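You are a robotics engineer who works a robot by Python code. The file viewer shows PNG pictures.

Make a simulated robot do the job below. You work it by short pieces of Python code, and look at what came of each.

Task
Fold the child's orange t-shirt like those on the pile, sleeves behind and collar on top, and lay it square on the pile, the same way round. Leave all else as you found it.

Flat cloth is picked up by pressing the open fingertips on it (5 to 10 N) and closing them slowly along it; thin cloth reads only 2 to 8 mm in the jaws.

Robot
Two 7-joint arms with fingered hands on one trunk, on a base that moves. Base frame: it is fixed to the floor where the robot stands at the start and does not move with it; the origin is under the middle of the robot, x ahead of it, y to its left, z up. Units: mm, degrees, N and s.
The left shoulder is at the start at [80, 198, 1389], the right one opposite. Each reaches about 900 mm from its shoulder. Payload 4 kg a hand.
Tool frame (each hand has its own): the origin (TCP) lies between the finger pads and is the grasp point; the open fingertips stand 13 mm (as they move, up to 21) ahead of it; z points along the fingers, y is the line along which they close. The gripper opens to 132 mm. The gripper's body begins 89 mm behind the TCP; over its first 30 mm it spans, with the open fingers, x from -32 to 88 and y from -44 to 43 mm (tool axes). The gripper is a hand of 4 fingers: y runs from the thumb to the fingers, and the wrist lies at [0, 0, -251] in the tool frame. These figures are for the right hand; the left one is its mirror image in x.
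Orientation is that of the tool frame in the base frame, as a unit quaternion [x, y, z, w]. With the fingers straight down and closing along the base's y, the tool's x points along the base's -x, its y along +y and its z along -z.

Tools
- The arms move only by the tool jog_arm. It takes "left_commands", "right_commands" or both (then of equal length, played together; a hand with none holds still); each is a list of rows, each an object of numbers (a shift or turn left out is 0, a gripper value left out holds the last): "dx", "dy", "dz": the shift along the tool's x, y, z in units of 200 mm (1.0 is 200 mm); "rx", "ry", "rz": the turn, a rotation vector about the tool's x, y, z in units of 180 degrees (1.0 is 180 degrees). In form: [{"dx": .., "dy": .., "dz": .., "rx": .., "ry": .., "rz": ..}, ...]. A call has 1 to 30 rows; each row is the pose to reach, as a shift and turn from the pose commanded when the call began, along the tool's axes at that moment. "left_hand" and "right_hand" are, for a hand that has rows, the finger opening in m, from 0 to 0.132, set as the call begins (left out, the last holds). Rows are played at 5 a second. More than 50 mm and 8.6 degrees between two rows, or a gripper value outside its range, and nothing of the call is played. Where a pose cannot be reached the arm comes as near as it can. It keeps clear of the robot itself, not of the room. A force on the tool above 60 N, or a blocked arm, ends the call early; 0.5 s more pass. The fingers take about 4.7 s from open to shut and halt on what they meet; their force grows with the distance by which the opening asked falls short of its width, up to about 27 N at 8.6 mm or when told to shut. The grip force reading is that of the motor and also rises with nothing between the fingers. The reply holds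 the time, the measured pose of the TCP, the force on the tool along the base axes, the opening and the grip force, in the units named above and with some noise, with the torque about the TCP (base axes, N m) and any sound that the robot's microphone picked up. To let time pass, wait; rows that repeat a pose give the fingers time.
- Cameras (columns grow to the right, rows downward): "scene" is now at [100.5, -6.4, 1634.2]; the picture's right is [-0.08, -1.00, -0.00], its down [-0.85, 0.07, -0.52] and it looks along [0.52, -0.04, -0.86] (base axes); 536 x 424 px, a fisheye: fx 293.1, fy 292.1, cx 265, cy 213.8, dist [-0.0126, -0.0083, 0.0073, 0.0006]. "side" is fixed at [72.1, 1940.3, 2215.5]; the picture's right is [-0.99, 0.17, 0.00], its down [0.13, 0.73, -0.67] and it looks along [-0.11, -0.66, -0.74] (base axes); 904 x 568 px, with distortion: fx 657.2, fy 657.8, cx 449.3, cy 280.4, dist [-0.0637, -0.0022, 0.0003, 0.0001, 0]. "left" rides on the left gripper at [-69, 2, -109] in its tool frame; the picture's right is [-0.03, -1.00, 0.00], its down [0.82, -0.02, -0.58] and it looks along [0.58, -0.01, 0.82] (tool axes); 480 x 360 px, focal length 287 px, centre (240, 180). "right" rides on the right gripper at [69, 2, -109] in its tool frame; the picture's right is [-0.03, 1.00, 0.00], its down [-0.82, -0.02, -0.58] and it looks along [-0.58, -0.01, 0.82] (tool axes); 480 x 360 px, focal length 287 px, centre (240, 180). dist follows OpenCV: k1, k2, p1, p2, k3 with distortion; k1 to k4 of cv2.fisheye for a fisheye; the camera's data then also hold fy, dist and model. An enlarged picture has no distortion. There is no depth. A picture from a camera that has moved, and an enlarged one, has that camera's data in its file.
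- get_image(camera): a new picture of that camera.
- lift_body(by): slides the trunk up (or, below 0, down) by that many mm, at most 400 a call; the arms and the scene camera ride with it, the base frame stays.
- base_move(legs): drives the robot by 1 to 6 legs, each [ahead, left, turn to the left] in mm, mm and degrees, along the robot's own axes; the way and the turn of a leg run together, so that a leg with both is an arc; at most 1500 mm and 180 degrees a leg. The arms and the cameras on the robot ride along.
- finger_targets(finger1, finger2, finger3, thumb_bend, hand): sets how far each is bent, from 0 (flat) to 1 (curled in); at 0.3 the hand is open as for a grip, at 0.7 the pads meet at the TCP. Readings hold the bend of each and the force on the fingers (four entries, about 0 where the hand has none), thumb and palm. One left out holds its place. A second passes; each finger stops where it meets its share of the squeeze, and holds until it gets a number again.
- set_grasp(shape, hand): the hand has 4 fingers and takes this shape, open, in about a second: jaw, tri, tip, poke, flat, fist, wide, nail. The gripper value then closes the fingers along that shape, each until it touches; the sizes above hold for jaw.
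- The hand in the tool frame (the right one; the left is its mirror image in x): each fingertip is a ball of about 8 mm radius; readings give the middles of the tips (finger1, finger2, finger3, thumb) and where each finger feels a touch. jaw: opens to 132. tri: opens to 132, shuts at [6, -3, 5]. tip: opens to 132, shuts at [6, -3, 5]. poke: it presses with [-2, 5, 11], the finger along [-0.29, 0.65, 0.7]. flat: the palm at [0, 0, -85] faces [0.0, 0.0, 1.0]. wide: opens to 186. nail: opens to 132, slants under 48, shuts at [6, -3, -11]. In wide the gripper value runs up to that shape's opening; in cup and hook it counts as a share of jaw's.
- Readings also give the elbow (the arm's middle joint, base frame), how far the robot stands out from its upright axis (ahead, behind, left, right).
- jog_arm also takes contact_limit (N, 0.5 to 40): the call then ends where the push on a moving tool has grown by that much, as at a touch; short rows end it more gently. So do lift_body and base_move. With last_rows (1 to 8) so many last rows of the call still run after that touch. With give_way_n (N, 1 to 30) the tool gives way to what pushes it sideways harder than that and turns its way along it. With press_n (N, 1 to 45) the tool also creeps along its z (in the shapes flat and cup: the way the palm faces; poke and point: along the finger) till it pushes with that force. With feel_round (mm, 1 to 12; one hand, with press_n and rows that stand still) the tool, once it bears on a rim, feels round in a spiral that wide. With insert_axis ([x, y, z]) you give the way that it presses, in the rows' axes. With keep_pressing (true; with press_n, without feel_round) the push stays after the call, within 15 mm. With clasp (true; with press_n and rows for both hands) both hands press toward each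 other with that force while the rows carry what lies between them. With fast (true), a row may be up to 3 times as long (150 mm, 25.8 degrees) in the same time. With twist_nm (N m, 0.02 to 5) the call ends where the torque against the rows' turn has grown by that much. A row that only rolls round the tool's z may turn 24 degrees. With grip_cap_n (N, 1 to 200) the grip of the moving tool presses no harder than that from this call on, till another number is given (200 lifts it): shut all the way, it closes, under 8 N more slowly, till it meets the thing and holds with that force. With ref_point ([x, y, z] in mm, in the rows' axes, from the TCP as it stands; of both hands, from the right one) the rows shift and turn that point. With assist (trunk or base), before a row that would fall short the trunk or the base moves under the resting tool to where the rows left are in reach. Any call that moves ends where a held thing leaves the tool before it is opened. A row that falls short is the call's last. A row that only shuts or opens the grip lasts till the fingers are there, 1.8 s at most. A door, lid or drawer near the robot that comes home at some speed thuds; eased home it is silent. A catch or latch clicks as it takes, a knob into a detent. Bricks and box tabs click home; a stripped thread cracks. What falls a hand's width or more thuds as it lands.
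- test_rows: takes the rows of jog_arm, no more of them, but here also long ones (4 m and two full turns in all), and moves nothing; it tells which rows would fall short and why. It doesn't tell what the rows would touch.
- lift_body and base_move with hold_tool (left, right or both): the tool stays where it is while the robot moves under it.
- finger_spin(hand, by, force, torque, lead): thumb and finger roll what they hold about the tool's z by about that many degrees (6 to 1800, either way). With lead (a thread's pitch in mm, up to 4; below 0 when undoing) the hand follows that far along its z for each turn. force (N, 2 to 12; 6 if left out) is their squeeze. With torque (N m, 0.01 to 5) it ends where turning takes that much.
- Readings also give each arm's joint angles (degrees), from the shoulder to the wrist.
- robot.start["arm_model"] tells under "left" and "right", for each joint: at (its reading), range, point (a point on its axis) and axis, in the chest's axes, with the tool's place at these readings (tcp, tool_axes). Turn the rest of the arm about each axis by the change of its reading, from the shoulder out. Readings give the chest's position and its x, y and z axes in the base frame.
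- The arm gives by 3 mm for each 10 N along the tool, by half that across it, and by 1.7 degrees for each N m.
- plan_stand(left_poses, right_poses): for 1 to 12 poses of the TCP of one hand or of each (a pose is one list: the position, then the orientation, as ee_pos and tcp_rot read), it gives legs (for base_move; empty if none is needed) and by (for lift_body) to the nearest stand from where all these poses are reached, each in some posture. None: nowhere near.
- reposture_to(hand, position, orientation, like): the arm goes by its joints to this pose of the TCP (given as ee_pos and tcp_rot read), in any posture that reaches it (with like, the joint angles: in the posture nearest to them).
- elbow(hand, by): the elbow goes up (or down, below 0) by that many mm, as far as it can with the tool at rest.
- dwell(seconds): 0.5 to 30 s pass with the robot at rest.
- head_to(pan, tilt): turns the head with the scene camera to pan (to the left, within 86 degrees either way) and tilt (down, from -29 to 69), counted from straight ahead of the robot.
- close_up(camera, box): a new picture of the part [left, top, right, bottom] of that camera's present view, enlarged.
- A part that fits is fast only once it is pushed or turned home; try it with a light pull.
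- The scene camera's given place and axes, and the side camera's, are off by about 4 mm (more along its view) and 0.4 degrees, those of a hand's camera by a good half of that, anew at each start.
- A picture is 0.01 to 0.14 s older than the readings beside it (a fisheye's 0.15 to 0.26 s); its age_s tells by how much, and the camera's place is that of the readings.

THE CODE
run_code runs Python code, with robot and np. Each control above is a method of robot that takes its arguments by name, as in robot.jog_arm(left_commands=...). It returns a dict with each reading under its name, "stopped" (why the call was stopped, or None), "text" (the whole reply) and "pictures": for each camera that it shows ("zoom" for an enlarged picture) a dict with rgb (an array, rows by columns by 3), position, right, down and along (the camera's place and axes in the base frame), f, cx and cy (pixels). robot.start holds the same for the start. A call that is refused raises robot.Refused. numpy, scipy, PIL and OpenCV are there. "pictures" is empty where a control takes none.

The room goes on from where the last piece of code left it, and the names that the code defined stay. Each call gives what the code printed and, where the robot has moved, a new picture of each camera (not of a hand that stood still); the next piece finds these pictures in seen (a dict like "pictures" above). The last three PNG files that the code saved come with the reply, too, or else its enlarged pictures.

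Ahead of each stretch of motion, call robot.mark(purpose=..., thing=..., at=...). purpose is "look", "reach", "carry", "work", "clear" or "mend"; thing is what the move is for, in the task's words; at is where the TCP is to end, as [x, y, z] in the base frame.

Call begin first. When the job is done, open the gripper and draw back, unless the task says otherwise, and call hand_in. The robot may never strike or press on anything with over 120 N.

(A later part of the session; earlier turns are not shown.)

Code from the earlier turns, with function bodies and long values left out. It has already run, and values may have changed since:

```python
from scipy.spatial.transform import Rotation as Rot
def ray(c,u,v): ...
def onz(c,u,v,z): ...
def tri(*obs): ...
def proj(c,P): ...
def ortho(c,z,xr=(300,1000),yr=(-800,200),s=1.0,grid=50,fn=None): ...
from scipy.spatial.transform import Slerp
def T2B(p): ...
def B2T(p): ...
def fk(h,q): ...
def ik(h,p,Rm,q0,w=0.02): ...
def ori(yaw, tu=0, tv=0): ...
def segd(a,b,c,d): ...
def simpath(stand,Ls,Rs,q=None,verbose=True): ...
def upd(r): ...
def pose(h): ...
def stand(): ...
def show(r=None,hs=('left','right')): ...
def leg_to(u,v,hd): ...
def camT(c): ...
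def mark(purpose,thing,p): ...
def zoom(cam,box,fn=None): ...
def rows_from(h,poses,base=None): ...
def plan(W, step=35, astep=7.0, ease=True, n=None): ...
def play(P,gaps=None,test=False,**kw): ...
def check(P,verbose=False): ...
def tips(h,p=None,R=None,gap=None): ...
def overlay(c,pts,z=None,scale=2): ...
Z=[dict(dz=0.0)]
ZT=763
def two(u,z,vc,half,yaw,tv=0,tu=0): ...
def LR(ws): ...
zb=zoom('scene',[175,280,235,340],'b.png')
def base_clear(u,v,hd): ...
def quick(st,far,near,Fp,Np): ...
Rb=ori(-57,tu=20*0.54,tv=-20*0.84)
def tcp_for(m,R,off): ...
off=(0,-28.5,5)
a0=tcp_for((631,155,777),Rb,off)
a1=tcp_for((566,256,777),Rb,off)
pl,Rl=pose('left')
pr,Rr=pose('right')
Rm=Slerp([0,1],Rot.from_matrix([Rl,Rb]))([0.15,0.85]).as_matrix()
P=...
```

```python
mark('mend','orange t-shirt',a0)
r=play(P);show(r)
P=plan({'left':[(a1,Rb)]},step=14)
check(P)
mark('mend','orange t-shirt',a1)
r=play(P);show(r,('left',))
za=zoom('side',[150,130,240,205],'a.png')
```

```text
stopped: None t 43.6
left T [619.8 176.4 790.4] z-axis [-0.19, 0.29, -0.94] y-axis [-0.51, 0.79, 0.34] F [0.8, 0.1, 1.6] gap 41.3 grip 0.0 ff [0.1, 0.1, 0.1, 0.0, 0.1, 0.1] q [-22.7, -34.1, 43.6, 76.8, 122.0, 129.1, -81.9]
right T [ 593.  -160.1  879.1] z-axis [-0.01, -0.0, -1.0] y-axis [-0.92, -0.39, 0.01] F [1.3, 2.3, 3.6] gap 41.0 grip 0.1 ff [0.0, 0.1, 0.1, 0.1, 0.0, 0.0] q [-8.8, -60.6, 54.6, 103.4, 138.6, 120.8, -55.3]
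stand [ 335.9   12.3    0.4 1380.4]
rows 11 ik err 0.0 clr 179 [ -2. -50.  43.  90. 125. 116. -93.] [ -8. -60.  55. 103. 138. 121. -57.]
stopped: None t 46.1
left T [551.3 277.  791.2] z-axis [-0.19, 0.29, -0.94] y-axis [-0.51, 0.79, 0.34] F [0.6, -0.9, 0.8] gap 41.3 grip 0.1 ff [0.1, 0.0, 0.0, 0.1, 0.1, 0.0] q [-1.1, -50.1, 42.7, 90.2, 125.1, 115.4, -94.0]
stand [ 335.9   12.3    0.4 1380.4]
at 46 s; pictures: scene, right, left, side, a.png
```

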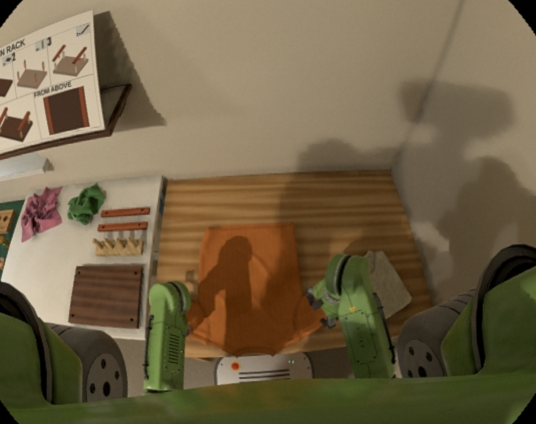

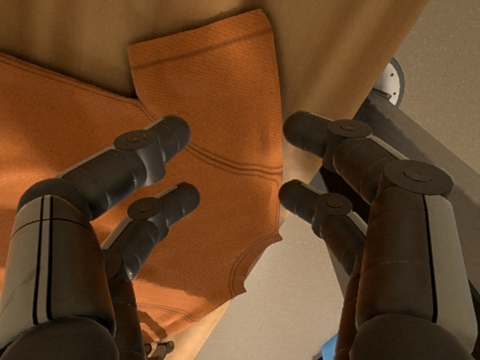

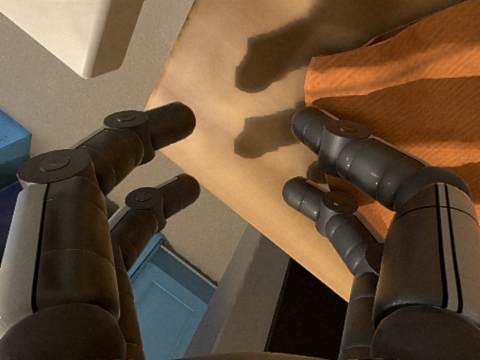

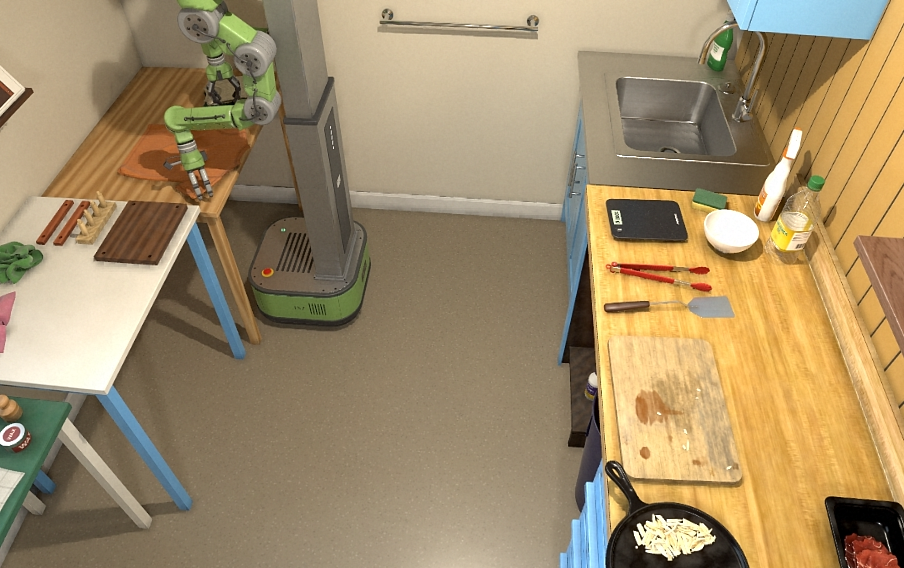

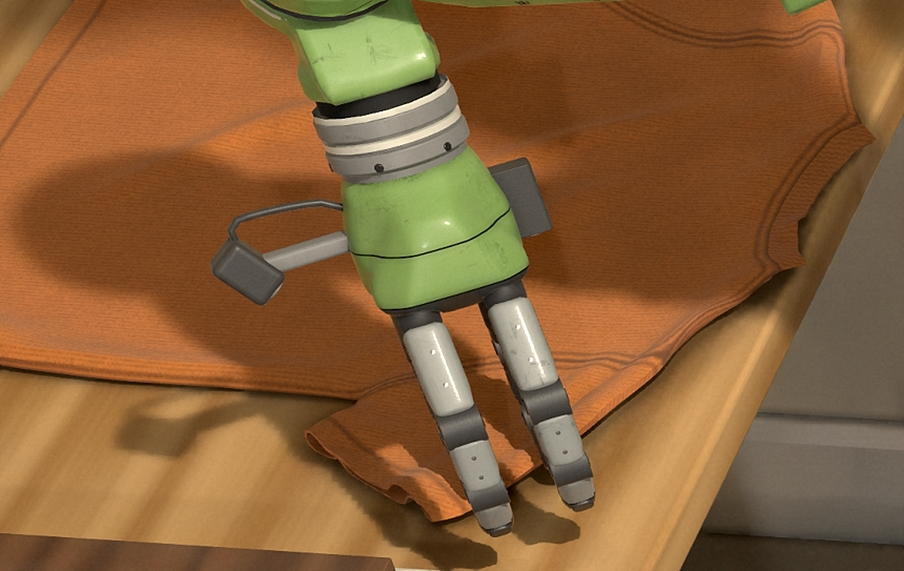

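```python
S4={k:camT(v) for k,v in seen.items()}
zs=zoom('scene',[170,200,340,370])
ortho(zs,ZT+3,xr=(470,1030),yr=(-280,330),s=1.5,fn='b.png')
for n,p in dict(tip=(262,9),low=(128,46),armpit=(137,98),shoulder=(283,172),collarR=(283,238),collarL=(246,292)).items(): print(n,onz(S4['right'],*p,ZT+4))
print('collarR tri',tri((S4['right'],283,238),(za,873,140)),'collarL',tri((S4['right'],246,292),(za,805,263)))
Ln=[((600,-182,840),ori(58)),((600,-182,777),ori(58)),((600,-150,860),ori(70)),((600,-60,900),ori(90)),((600,10,860),ori(110)),((600,55,790),ori(122))]
Rf=[((887,-113,840),ori(90)),((887,-113,777),ori(90)),((887,-100,810),ori(90)),((887,-65,825),ori(90)),((887,-35,815),ori(90,tv=15)),((887,-20,790),ori(90,tv=25))]
for st in [(460,-255,30,1380),(440,-255,32,1380),(420,-250,35,1380)]:
    print(st,base_clear(*st[:3]));simpath(st,Ln,Rf,q={'left':np.array([-60,-40,40,100,145,105,-30.]),'right':np.array([10,0,30,70,140,110,-60.])})
```

```text
tip [ 597.2 -212.6  767. ]
low [ 676.4 -157.2  767. ]
armpit [ 663.9 -121.7  767. ]
shoulder [ 525.9 -100.6  767. ]
collarR [486.7 -21.8 767. ]
collarL [486.7  86.4 767. ]
collarR tri (array([483.1, -16.2, 760.9]), [0.1, 0.1]) collarL (array([485.1,  88.5, 765.3]), [0.7, 0.7])
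(460, -255, 30, 1380) (np.float64(38.15698604072065), np.float64(38.57695154586736), np.float64(36.29165124598853))
[ 600 -182  840] [ 887 -113  840] err 0 0 clr 60 [-69. -39.  34. 105. 138. 123.  54.] [-16. -12.  38.  73. 138. 122. -86.] elb z 1080 1080
[ 600 -182  777] [ 887 -113  777] err 0 0 clr 61 [-69. -34.  26.  98. 146. 108.  62.] [-16.  -7.  29.  67. 146. 108. -78.] elb z 1070 1071
[ 600 -150  860] [ 887 -100  810] err 0 0 clr 79 [-62. -45.  37. 108. 136. 126.  58.] [-18.  -8.  33.  69. 142. 115. -80.] elb z 1090 1077
[600 -60 900] [887 -65 825] err 0 0 clr 127 [-35. -54.  43. 115. 132. 132.  47.] [-21.  -3.  33.  65. 141. 117. -78.] elb z 1110 1085
[600  10 860] [887 -35 815] err 0 0 clr 133 [-12. -50.  38. 111. 138. 123.  50.] [-28.  18.  23.  44. 130. 121. -74.] elb z 1100 1118
[600  55 790] [887 -20 790] err 0 3 clr 143 [  0. -41.  30. 100. 145. 108.  57.] [-31.  56. -12.  19. 136. 103. -58.] elb z 1081 1190
(440, -255, 32, 1380) (np.float64(46.20515286633764), np.float64(36.99432043207821), np.float64(52.43039246917925))
[ 600 -182  840] [ 887 -113  840] err 0 0 clr 49 [-67. -36.  35. 101. 137. 124.  49.] [-12. -11.  37.  72. 138. 122. -88.] elb z 1075 1082
[ 600 -182  777] [ 887 -113  777] err 0 0 clr 52 [-67. -31.  27.  94. 145. 109.  58.] [-12.  -6.  29.  66. 146. 107. -80.] elb z 1066 1072
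[ 600 -150  860] [ 887 -100  810] err 0 0 clr 70 [-60. -41.  39. 104. 135. 127.  53.] [-13.  -7.  33.  67. 142. 115. -82.] elb z 1084 1079
[600 -60 900] [887 -65 825] err 0 0 clr 120 [-36. -50.  46. 110. 130. 135.  44.] [-17.  -2.  32.  64. 141. 116. -80.] elb z 1102 1087
[600  10 860] [887 -35 815] err 0 0 clr 127 [-16. -45.  39. 106. 136. 125.  50.] [-24.  19.  23.  43. 131. 120. -75.] elb z 1091 1121
[600  55 790] [887 -20 790] err 0 4 clr 138 [ -5. -37.  30.  97. 144. 110.  59.] [-27.  56. -12.  19. 136. 102. -59.] elb z 1075 1191
(420, -250, 35, 1380) (np.float64(58.19174476304329), np.float64(40.00470014144025), np.float64(66.6230036071903))
[ 600 -182  840] [ 887 -113  840] err 0 0 clr 34 [-66. -31.  35.  96. 136. 125.  45.] [ -6. -11.  38.  71. 138. 122. -91.] elb z 1071 1082
[ 600 -182  777] [ 887 -113  777] err 0 0 clr 39 [-66. -26.  27.  90. 144. 110.  54.] [ -6.  -6.  29.  66. 146. 107. -83.] elb z 1062 1073
[ 600 -150  860] [ 887 -100  810] err 0 0 clr 58 [-60. -36.  40.  99. 134. 129.  49.] [ -8.  -7.  33.  67. 142. 114. -85.] elb z 1079 1079
[600 -60 900] [887 -65 825] err 0 0 clr 112 [-39. -44.  47. 104. 128. 137.  42.] [-11.  -2.  33.  64. 141. 116. -83.] elb z 1094 1087
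[600  10 860] [887 -35 815] err 0 0 clr 120 [-22. -40.  40. 102. 135. 128.  52.] [-19.  18.  24.  44. 130. 120. -77.] elb z 1083 1119
[600  55 790] [887 -20 790] err 0 1 clr 133 [-12. -32.  31.  93. 144. 112.  62.] [-22.  55. -11.  19. 135. 102. -61.] elb z 1069 1189
at 46 s; pictures: b.png
```

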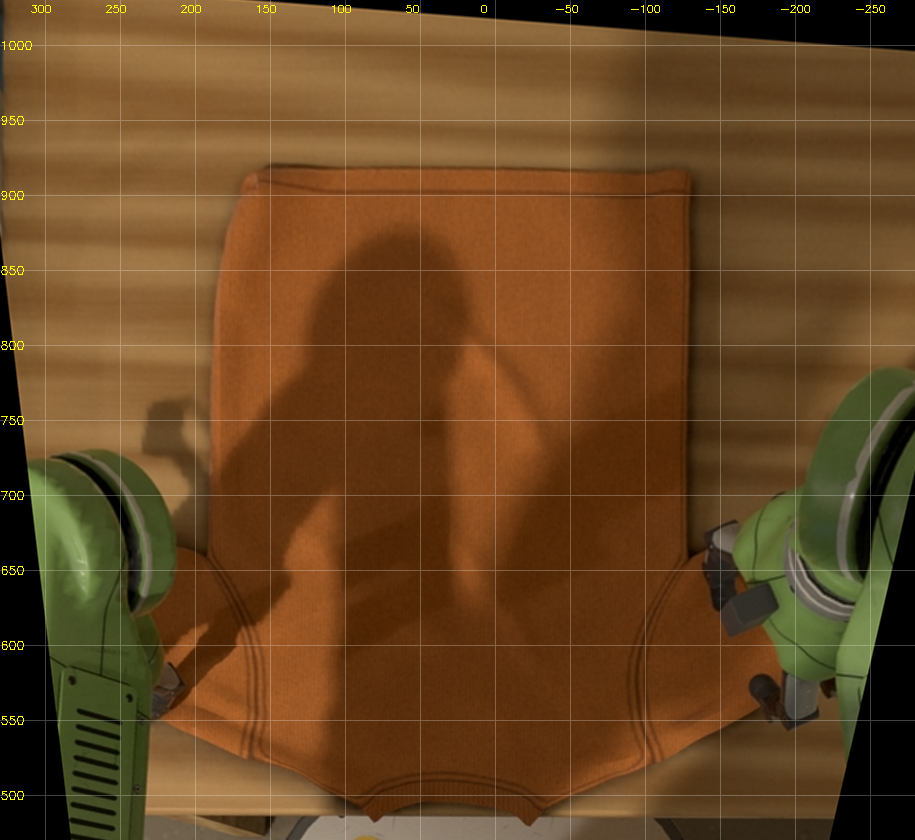

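```python
def carry_back(p,R,st_to,st_from=None):
    # pose at the present stand that becomes (p,R) after driving to st_to
    u0,v0,h0,_=st_from or stand();Rd=Rot.from_euler('z',h0-st_to[2],degrees=True).as_matrix()
    q=Rd@(np.array(p,float)-[st_to[0],st_to[1],0])+[u0,v0,0];return q,Rd@R
SA=(440,-245,30)
Lh=carry_back((610,-176,850),ori(125),SA);Rh=carry_back((890,-108,850),ori(90),SA)
print(Lh[0],Rh[0])
pl,Rl=pose('left');pr,Rr=pose('right')
P=plan({'left':[((550,268,835),ori(-45,tu=6,tv=-9)),((535,130,860),ori(25)),Lh],'right':[((625,-152,880),ori(28)),((705,-125,868),ori(45)),Rh]},step=35,astep=7.5)
check(P);print(play(P,test=True))
```

```text
[517.8 -11.6 850. ] [794.8 -90.8 850. ]
rows 23 ik err 0.0 clr 43 [-65. -29.  24. 109. 132. 131. 113.] [-13. -16.  52.  59. 140. 118. -86.]
every row is in reach
left fingertips at the last pose, as now bent (base frame): [[476.0, -167.0, 846.0], [511.0, -173.0, 846.0], [521.0, -117.0, 846.0], [485.0, -112.0, 845.0]]
right fingertips at the last pose, as now bent (base frame): [[739.0, -322.0, 846.0], [713.0, -297.0, 846.0], [753.0, -257.0, 846.0], [779.0, -283.0, 846.0]]
at 46 s; pictures: scene, side
```

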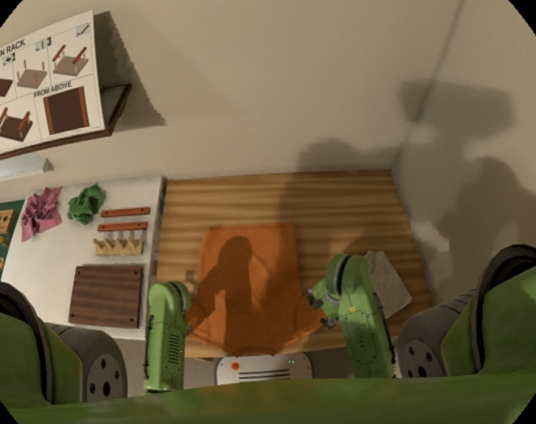

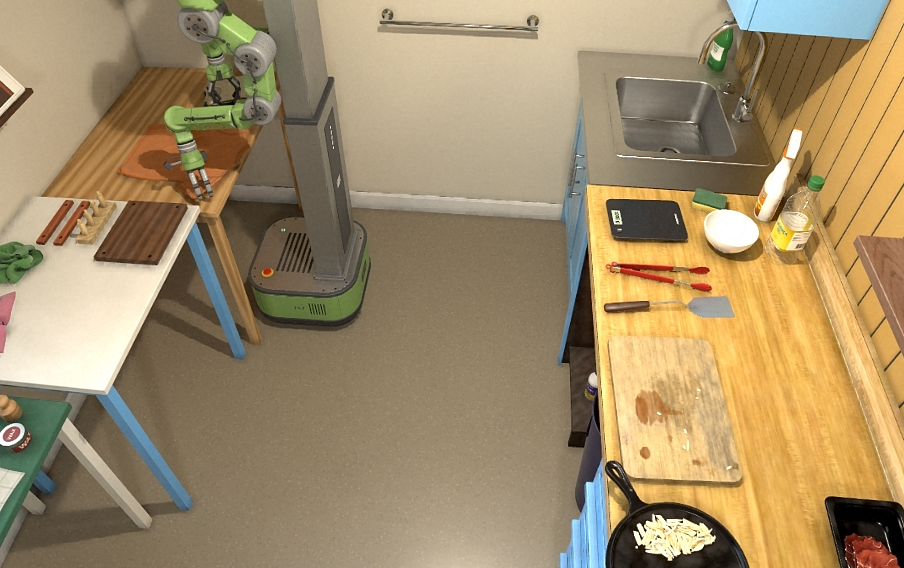

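```python
def arc_check(st):
    u0,v0,h0,_=stand();a,l,t=leg_to(*st);p=np.array([u0,v0]);m=[]
    for i in range(20):
        h=np.radians(h0+t*(i+.5)/20);p=p+np.array([a*np.cos(h)-l*np.sin(h),a*np.sin(h)+l*np.cos(h)])/20
        m.append(base_clear(p[0],p[1],h0+t*(i+1)/20))
    return np.min(m,0),p
print(arc_check(SA))
mark('reach','orange t-shirt',[610,-176,850])
r=play(P,gaps={'left':32,'right':30});show(r)
if r['stopped'] is None and min(arc_check(SA)[0])>25:
    r=upd(robot.base_move(legs=[leg_to(*SA)]));show(r)
```

```text
(array([56.8, 48.6, 56.3]), array([ 440., -245.]))
stopped: None t 52.0
left T [518.7 -11.5 850.2] z-axis [0.0, 0.0, -1.0] y-axis [0.09, -1.0, -0.0] F [-0.3, -0.3, 1.8] gap 32.8 grip 0.0 ff [0.0, 0.0, 0.1, 0.1, 0.1, 0.0] q [-65.4, -28.9, 23.1, 110.4, 131.2, 132.3, 111.8]
right T [795.6 -90.9 851.1] z-axis [-0.0, 0.0, -1.0] y-axis [-0.49, -0.87, 0.0] F [2.4, 1.6, 0.9] gap 28.9 grip 0.0 ff [0.0, 0.0, 0.0, 0.0, 0.1, 0.0] q [-14.1, -15.7, 51.7, 61.1, 139.2, 120.0, -87.1]
stand [ 335.9   12.3    0.4 1377.1]
stopped: stopped in leg 1: the robot was blocked (the scanner: something stands in the base's way); the commanded pose is now the measured one t 58.4
left T [ 604.6 -175.7  850.3] z-axis [0.0, 0.0, -1.0] y-axis [0.55, -0.83, -0.0] F [0.5, -1.3, 1.0] gap 32.8 grip 0.2 ff [0.1, 0.0, 0.0, 0.0, 0.1, 0.0] q [-65.4, -28.9, 23.1, 110.5, 131.2, 132.3, 111.7]
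right T [ 885.7 -113.6  850.5] z-axis [-0.0, -0.0, -1.0] y-axis [-0.02, -1.0, 0.0] F [1.5, 0.5, 1.8] gap 28.9 grip 0.0 ff [0.1, 0.0, 0.1, 0.0, 0.0, 0.0] q [-14.1, -15.7, 51.6, 61.1, 139.2, 119.9, -87.0]
stand [ 436.5 -243.1   28.6 1377.1]
at 58 s; pictures: scene, right, left, side
```

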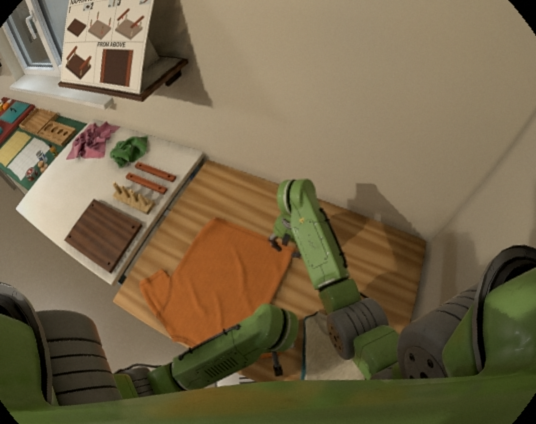

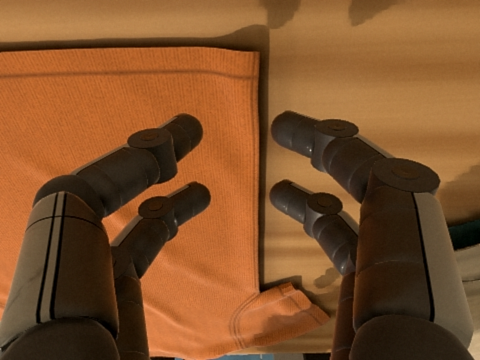

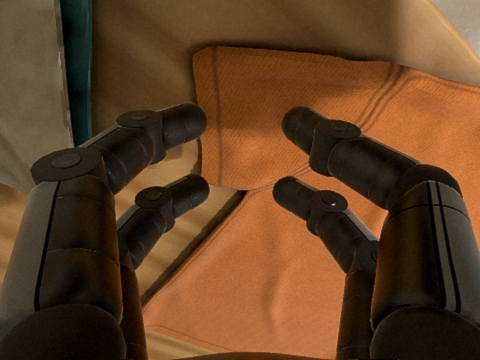

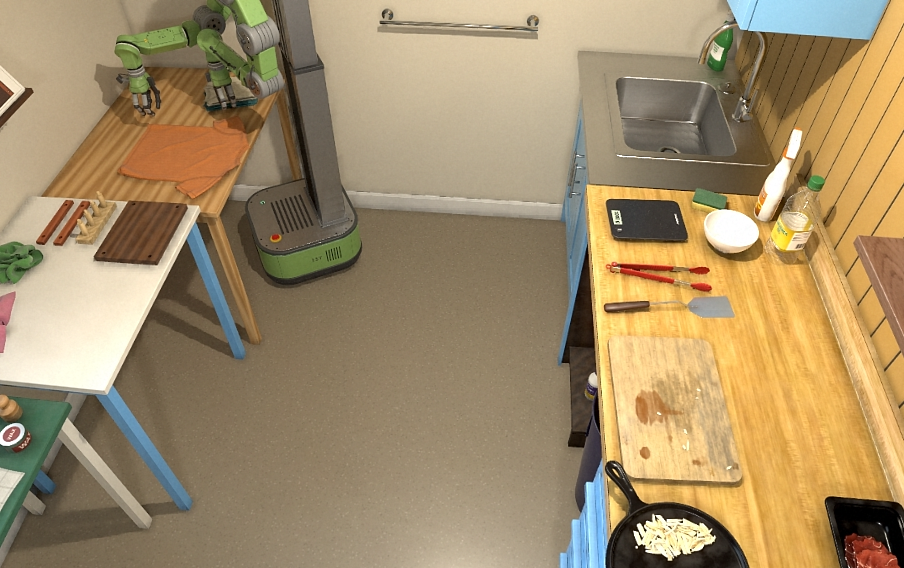

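```python
print(r['text'][:200], [l for l in r['text'].split('\n') if 'sound' in l.lower() or 'heard' in l.lower()])
S5={k:camT(v) for k,v in seen.items()}
for n,p in dict(hemcorner=(259,51),hemmid=(20,52),side=(259,200),armpit=(258,291)).items(): print(n,onz(S5['right'],*p,ZT+3))
for n,p in dict(tip=(194,50),cuffmid=(200,130),low=(203,182),armpit=(248,190),sh=(398,63),hem=(143,308)).items(): print(n,onz(S5['left'],*p,ZT+3))
print('tri armpit',tri((S5['right'],258,291),(S5['left'],248,190)),'tip',tri((S5['left'],194,50),(S4['right'],262,9)))
zs=zoom('side',[105,100,275,210])
ortho(zs,ZT+3,xr=(450,1000),yr=(-280,330),s=1.5,fn='b.png');
```

```text
time: 58.4
left_ee_pos: [540.2, -323.4, 850.3]
left_tcp_rot: [0.986, 0.165, 0.001, -0.001]
left_wrist_force: [0.5, -1.3, 1.0]
left_ft_torque: [0.13, -0.18, -0.14]
left_finger_gap: 32.8
left_grip_force []
hemcorner [ 916.  -125.9  766. ]
hemmid [922.2  24.2 766. ]
side [ 795.3 -125.1  766. ]
armpit [ 661.2 -123.   766. ]
tip [ 594.3 -218.4  766. ]
cuffmid [ 639.3 -187.6  766. ]
low [ 678.7 -161.6  766. ]
armpit [ 664.  -126.1  766. ]
sh [ 525.9 -107.4  766. ]
hem [ 881.8 -124.7  766. ]
tri armpit (array([ 663.5, -124.6,  766.8]), [1.7, 1.7]) tip (array([ 596.1, -215.4,  760.6]), [3.1, 3.1])
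at 58 s; pictures: b.png
```

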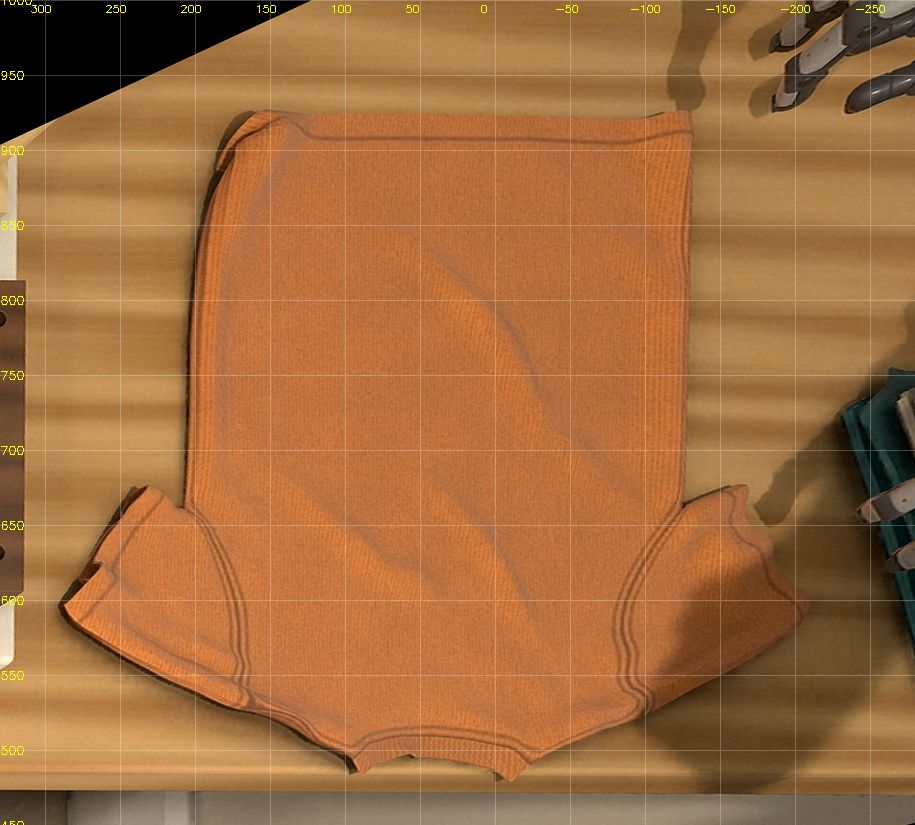

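```python
def pinch(hs=('left','right'),f=7,npress=5,nclose=8):
    a={h+'_commands':Z*npress for h in hs}
    r=upd(robot.jog_arm(**a,press_n=f));show(r,hs)
    if r['stopped']: return r
    a={h+'_commands':Z*nclose for h in hs};a.update({h+'_hand':0.0 for h in hs})
    r=upd(robot.jog_arm(**a,press_n=f));show(r,hs);return r
P=plan({'left':[((607,-182,778.5),ori(124))],'right':[((889,-109,778.5),ori(90))]},step=20)
check(P)
mark('reach','orange t-shirt',[607,-182,777])
r=play(P);show(r)
mark('work','orange t-shirt',[607,-182,777])
r=pinch()
zs=zoom('side',[105,80,275,200],'a.png')
```

```text
rows 6 ik err 0.0 clr 42 [-66. -23.  14. 102. 143. 113. 124.] [-14.  -8.  39.  55. 147. 104. -80.]
stopped: None t 60.0
left T [ 607.4 -182.1  778.7] z-axis [0.0, 0.0, -1.0] y-axis [0.55, -0.83, -0.0] F [0.2, -0.3, 1.8] gap 32.8 grip 0.1 ff [0.1, 0.0, 0.0, 0.0, 0.1, 0.0] q [-66.2, -23.1, 13.5, 102.5, 142.3, 113.7, 123.7]
right T [ 889.  -109.3  778.2] z-axis [0.0, -0.0, -1.0] y-axis [-0.0, -1.0, 0.0] F [1.8, 2.3, 2.1] gap 28.9 grip 0.1 ff [0.0, 0.0, 0.1, 0.1, 0.0, 0.1] q [-14.4, -8.4, 39.3, 55.5, 147.1, 104.4, -79.6]
stand [ 436.5 -243.1   28.6 1377.1]
stopped: None t 61.5
left T [ 607.3 -182.5  775.9] z-axis [0.0, 0.0, -1.0] y-axis [0.56, -0.83, 0.0] F [1.3, 1.5, 8.3] gap 32.0 grip 0.1 ff [0.0, 0.0, 0.0, 0.0, 0.0, 0.1] q [-66.0, -22.9, 13.1, 102.2, 142.9, 112.8, 124.5]
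right T [ 889.1 -108.6  775.7] z-axis [0.0, 0.0, -1.0] y-axis [-0.0, -1.0, -0.0] F [1.2, 0.7, 7.1] gap 29.6 grip 0.0 ff [0.1, 0.0, 0.1, 0.1, 0.1, 0.0] q [-14.3, -8.1, 38.7, 55.3, 147.6, 103.5, -79.2]
stand [ 436.5 -243.1   28.6 1377.2]
stopped: None t 64.9
left T [ 606.6 -182.3  776.9] z-axis [0.0, 0.0, -1.0] y-axis [0.56, -0.83, -0.0] F [-0.7, 0.4, 5.1] gap 0.0 grip 27.1 ff [0.0, 0.0, 0.1, 0.1, 0.0, 0.0] q [-66.2, -23.0, 13.2, 102.3, 142.6, 113.2, 124.5]
right T [ 889.5 -108.2  776.3] z-axis [0.0, 0.0, -1.0] y-axis [-0.0, -1.0, -0.0] F [-0.2, 2.6, 7.1] gap 0.0 grip 27.2 ff [0.0, 0.0, 0.0, 0.0, 0.0, 0.1] q [-14.3, -8.0, 38.8, 55.2, 147.5, 103.7, -79.4]
stand [ 436.5 -243.1   28.6 1377. ]
at 65 s; pictures: scene, right, left, side, a.png
```

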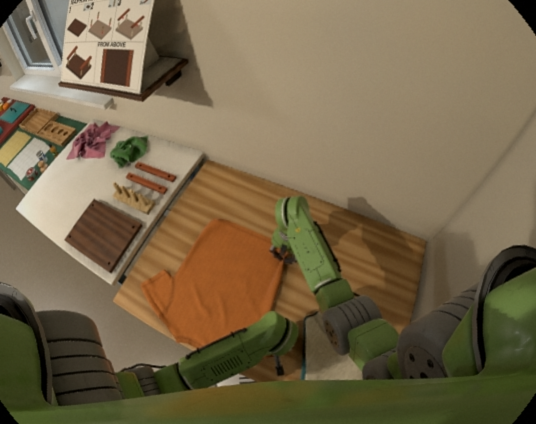

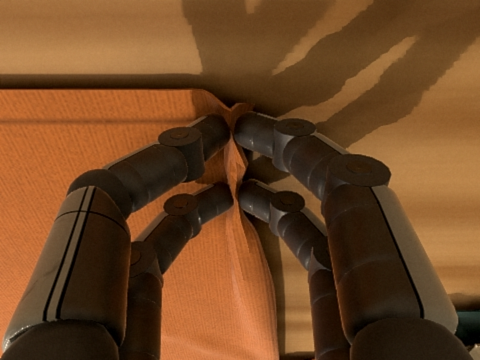

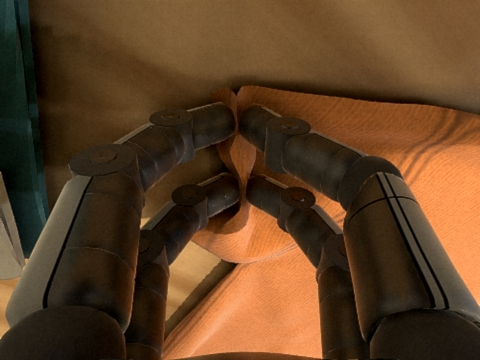

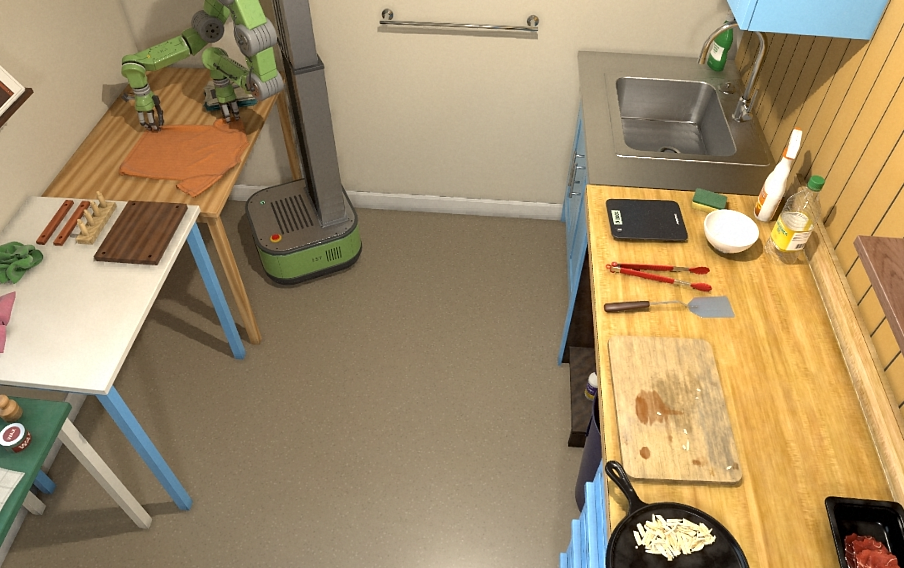

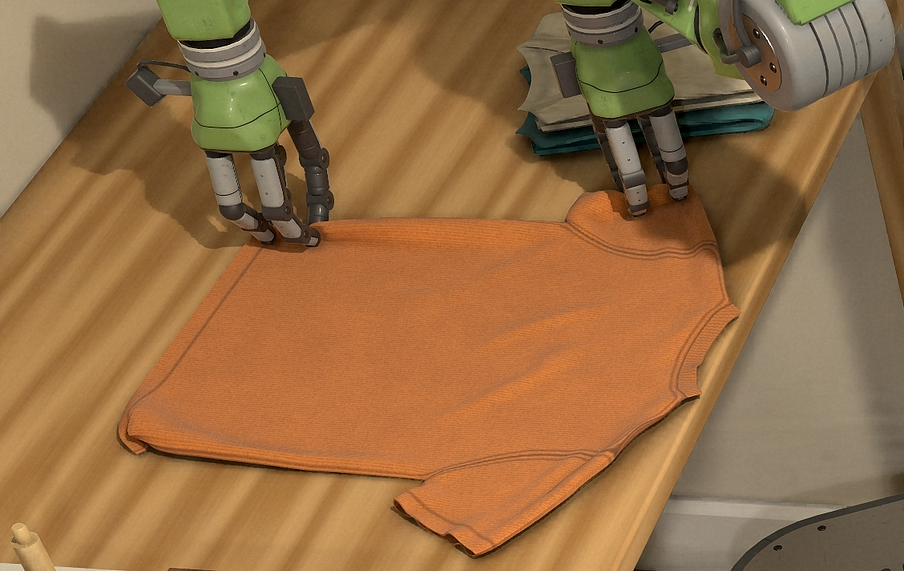

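```python
def sideo(fn='b.png',z=ZT+3,box=[105,100,275,210]):
    zs=zoom('side',box);ortho(zs,z,xr=(450,1000),yr=(-280,330),s=1.5,fn=fn);return zs
sideo()
S6={k:camT(v) for k,v in seen.items()}
for n,p in dict(armpit=(237,264),sh=(465,112)).items(): print(n,onz(S6['left'],*p,ZT+4))
print(onz(S6['right'],277,350,ZT+4),onz(S6['right'],20,89,ZT+4))
```

```text
armpit [ 673.3 -137.9  767. ]
sh [ 531.9 -116.1  767. ]
[ 693.7 -133.8  767. ] [923.2 -17.1 767. ]
at 65 s; pictures: b.png
```

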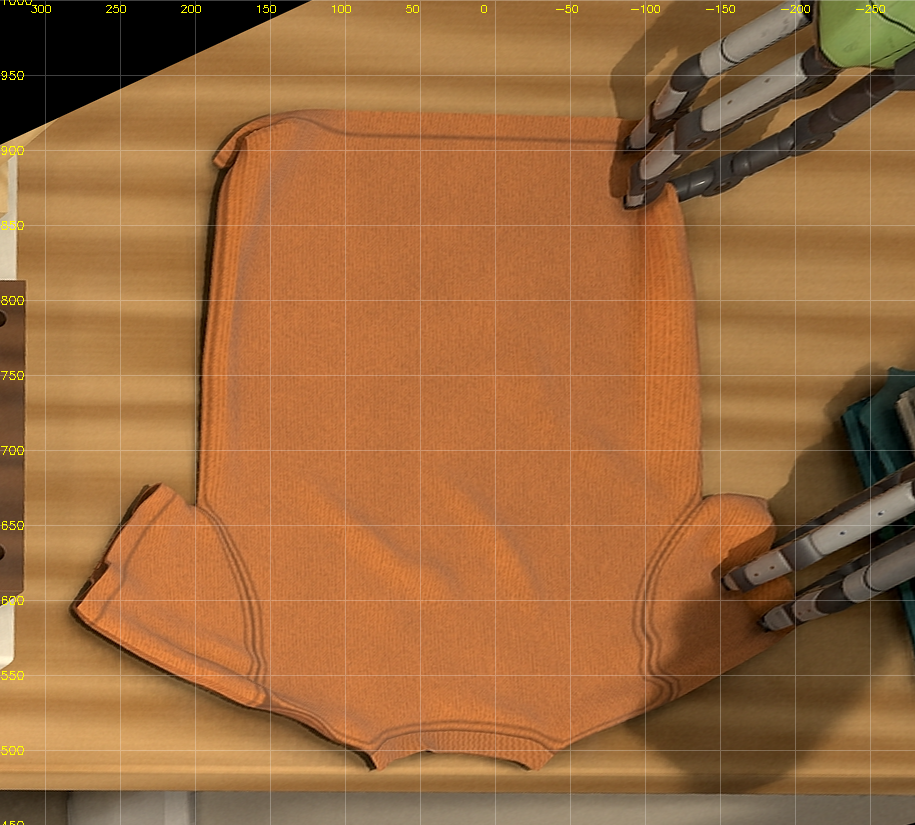

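```python
def arc(h,v1,u1,zpk,z1,yaw0,yaw1,n=8,pw=1.0):
    p0,_=pose(h);out=[]
    for k in range(1,n+1):
        t=k/n;th=np.pi*t;c=(1-np.cos(th))/2
        out.append(((p0[0]+(u1-p0[0])*c,p0[1]+(v1-p0[1])*c,p0[2]+(z1-p0[2])*t+zpk*max(np.sin(th),0)**pw),ori(yaw0+(yaw1-yaw0)*c)))
    return out
P=plan({'left':arc('left',50,609,118,788,124,56,pw=1.15),'right':arc('right',-24,889,48,786,90,90,pw=0.8)},step=18)
check(P);print(play(P,test=True))
mark('work','orange t-shirt',[609,50,788])
r=play(P);show(r)
zs=zoom('side',[105,80,275,200],'a.png')
```

```text
rows 23 ik err 0.0 clr 42 [ -6. -39.  32.  97. 145. 110.  -2.] [-22.   8.  31.  45. 149. 101. -71.]
every row is in reach
left fingertips at the last pose, as now bent (base frame): [[583.0, -100.0, 780.0], [609.0, -124.0, 780.0], [621.0, -114.0, 779.0], [595.0, -89.0, 781.0]]
right fingertips at the last pose, as now bent (base frame): [[869.0, -260.0, 777.0], [834.0, -251.0, 777.0], [838.0, -235.0, 778.0], [873.0, -244.0, 778.0]]
stopped: None t 70.1
left T [609.5  50.5 785.2] z-axis [-0.01, -0.0, -1.0] y-axis [-0.56, -0.83, 0.0] F [0.6, -0.8, 1.6] gap 0.0 grip 26.9 ff [0.0, 0.0, 0.0, 0.1, 0.0, 0.0] q [-6.4, -37.1, 29.4, 97.9, 144.2, 110.3, -2.0]
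right T [887.6 -24.4 782.8] z-axis [-0.01, -0.0, -1.0] y-axis [-0.0, -1.0, 0.0] F [0.7, 1.5, 3.7] gap 0.0 grip 26.6 ff [0.1, 0.1, 0.0, 0.0, 0.0, 0.0] q [-22.1, 8.3, 30.9, 44.6, 148.6, 101.4, -70.5]
stand [ 436.5 -243.1   28.6 1377.1]
at 70 s; pictures: scene, right, left, side, a.png
```

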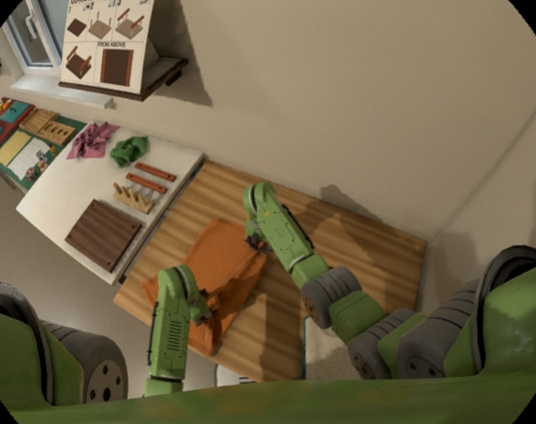

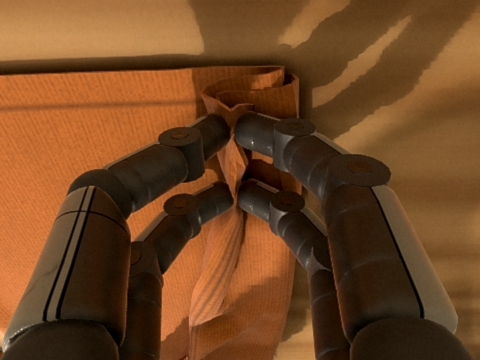

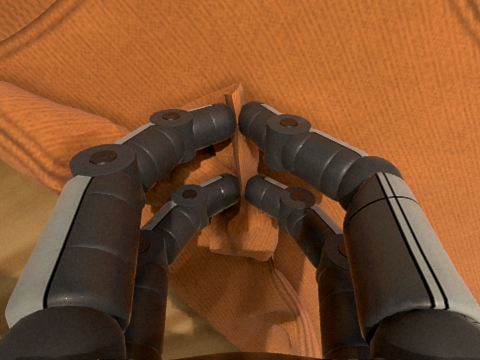

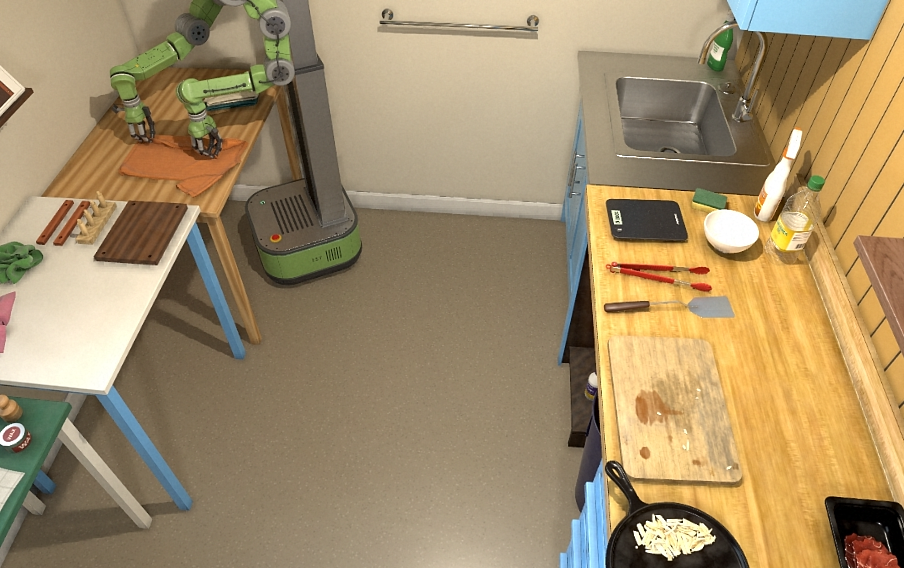

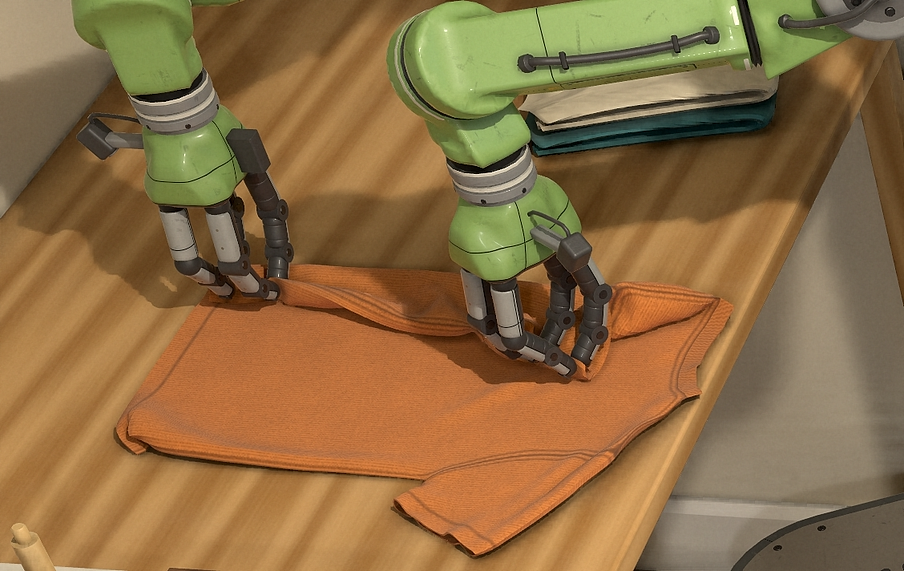

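```python
S7={k:camT(v) for k,v in seen.items()}
for p in [(299,80),(299,200),(291,340)]: print('fold (right cam)',onz(S7['right'],*p,ZT+7))
zs=zoom('scene',[130,205,310,380])
ortho(zs,ZT+7,xr=(450,1000),yr=(-280,330),s=1.5,fn='b.png');
```

```text
fold (right cam) [920.8 -49.  770. ]
fold (right cam) [855.7 -55.  770. ]
fold (right cam) [697.6 -62.5 770. ]
at 70 s; pictures: b.png
```

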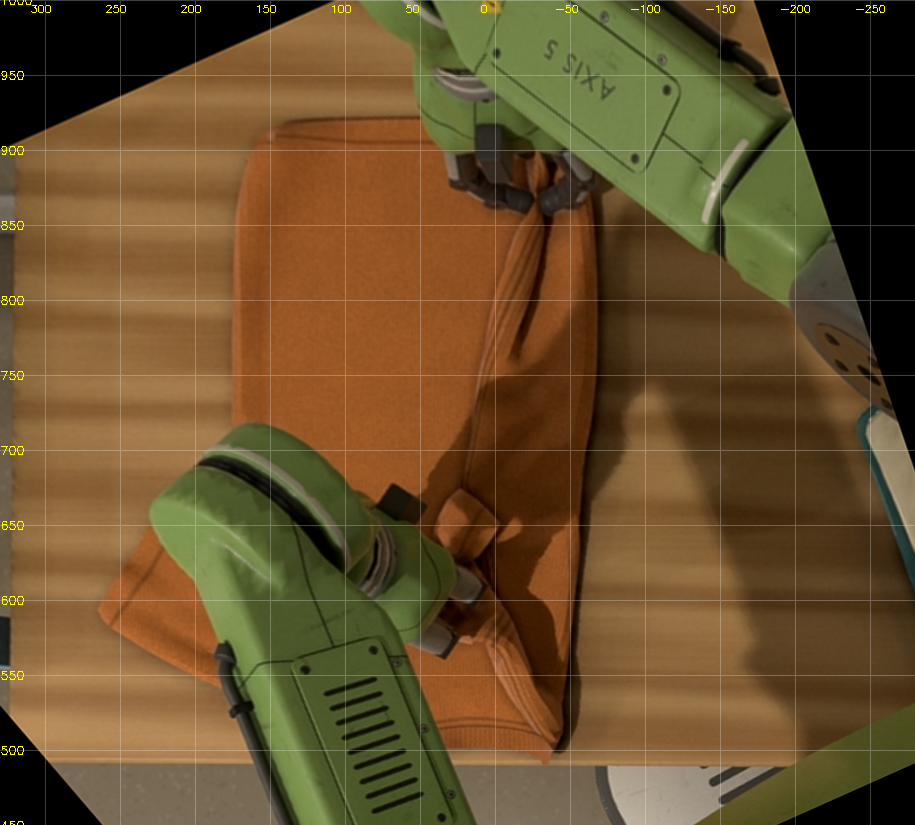

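```python
P=plan({'left':[((594,22,789),ori(60))],'right':[((888,-34,786),ori(90))]},step=8)
mark('work','orange t-shirt',[594,22,789])
r=play(P);show(r)
S7={k:camT(v) for k,v in seen.items()}
def sceneo(fn='b.png',z=ZT+7,box=[130,205,310,380]):
    zs=zoom('scene',box);ortho(zs,z,xr=(450,1000),yr=(-280,330),s=1.5,fn=fn);return zs
zs=sceneo()
zs=zoom('side',[105,100,275,200],'a.png')
```

```text
stopped: None t 72.0
left T [594.3  21.9 789.1] z-axis [0.0, -0.0, -1.0] y-axis [-0.5, -0.87, 0.0] F [-0.3, 0.5, 1.6] gap 0.0 grip 27.3 ff [0.0, 0.0, 0.0, 0.1, 0.0, 0.1] q [-12.2, -41.2, 28.1, 102.7, 145.4, 108.6, 8.5]
right T [888.9 -33.9 786.2] z-axis [0.0, -0.0, -1.0] y-axis [-0.0, -1.0, 0.0] F [0.8, 1.9, 2.7] gap 0.0 grip 26.5 ff [0.0, 0.0, 0.0, 0.0, 0.1, 0.0] q [-21.4, 5.5, 32.8, 46.7, 147.9, 102.6, -71.8]
stand [ 436.5 -243.1   28.6 1377.1]
at 72 s; pictures: scene, right, left, side, b.png, a.png
```

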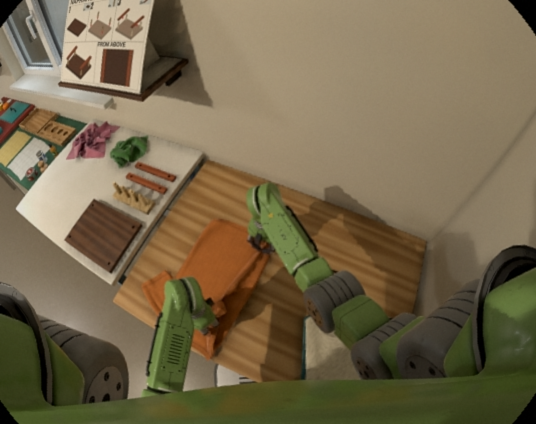

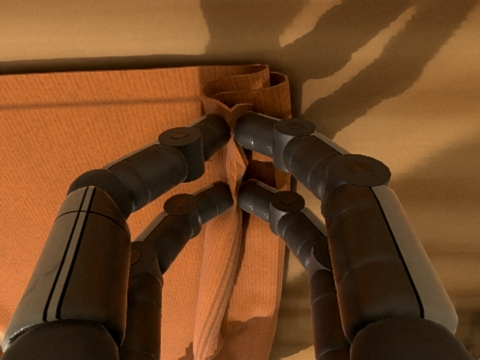

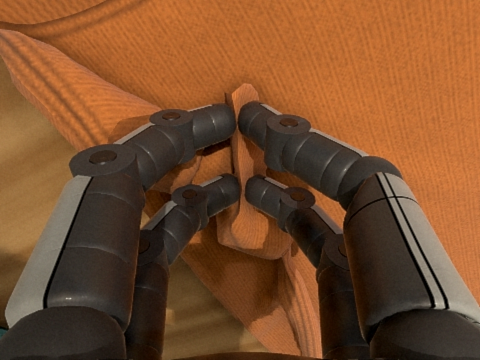

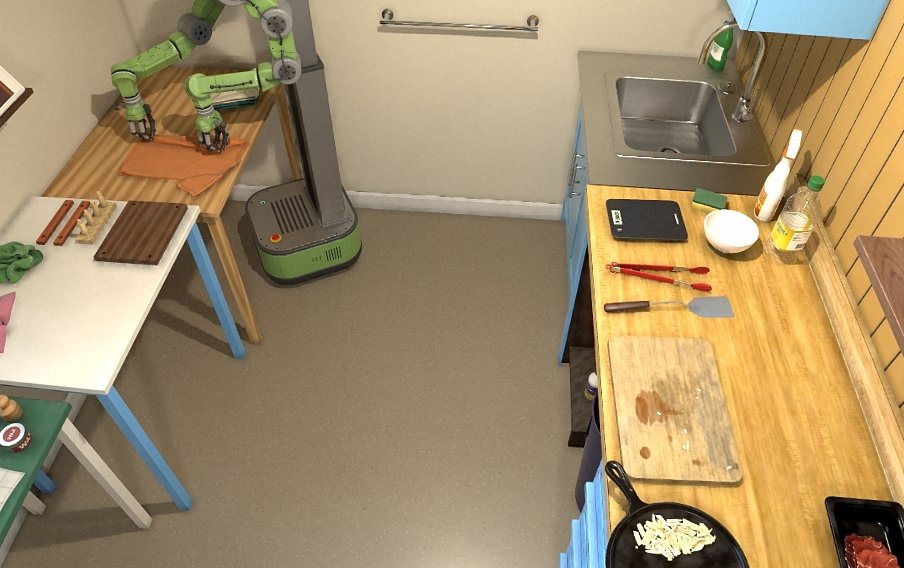

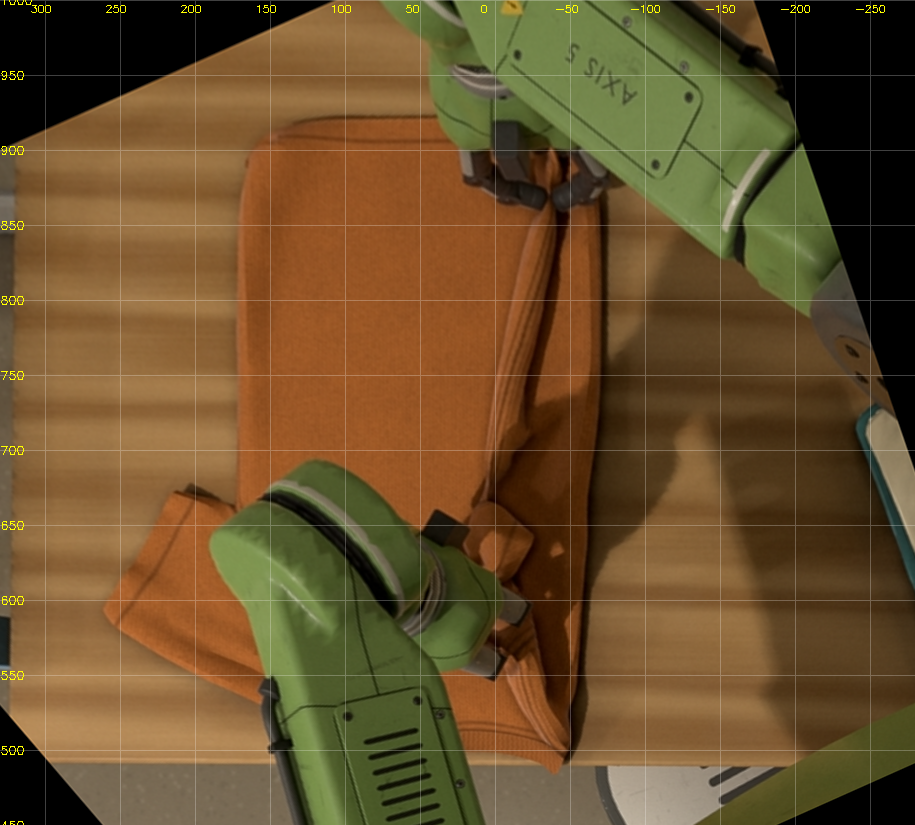

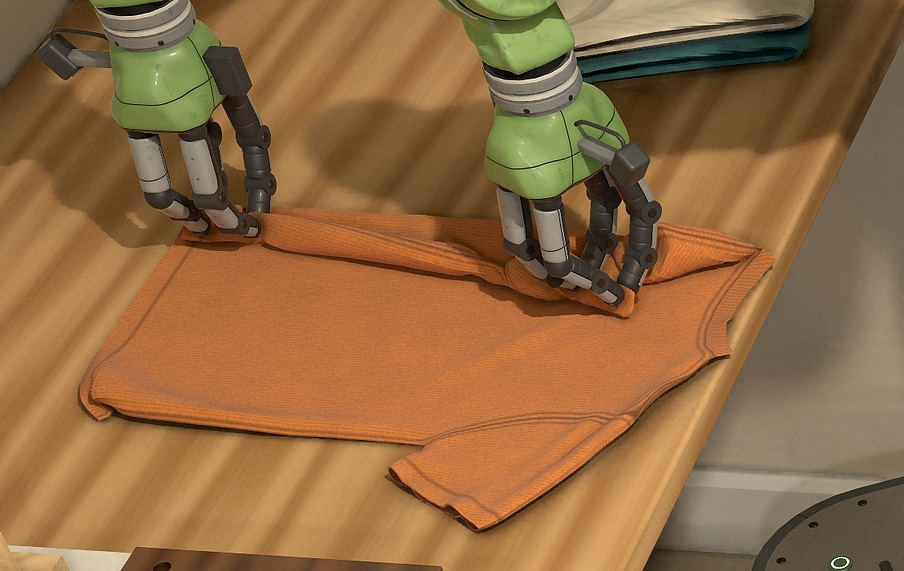

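```python
P=plan({'left':arc('left',-193,606,95,786,60,124,pw=1.1),'right':arc('right',-117,889,40,784,90,90,pw=0.8)},step=20)
check(P)
mark('mend','orange t-shirt',[606,-193,786])
r=play(P);show(r)
zs=sideo('b.png')
zs=zoom('side',[105,90,275,200],'a.png')
```

```text
rows 18 ik err 0.0 clr 36 [-68. -24.  16. 102. 142. 115. 125.] [-14. -10.  40.  57. 147. 106. -81.]
stopped: None t 76.2
left T [ 606.  -193.   785.4] z-axis [0.0, 0.0, -1.0] y-axis [0.55, -0.83, 0.0] F [-0.5, -0.6, 1.5] gap 0.0 grip 27.0 ff [0.0, 0.1, 0.0, 0.0, 0.0, 0.0] q [-68.3, -22.8, 14.5, 102.4, 141.5, 115.4, 124.8]
right T [ 889.3 -117.6  783. ] z-axis [-0.0, 0.0, -1.0] y-axis [0.01, -1.0, -0.0] F [2.3, 1.9, 2.3] gap 0.0 grip 26.6 ff [0.0, 0.0, 0.1, 0.0, 0.0, 0.0] q [-13.2, -10.0, 40.0, 57.5, 146.8, 105.9, -82.1]
stand [ 436.5 -243.1   28.6 1377.1]
at 76 s; pictures: scene, right, left, side, b.png, a.png
```

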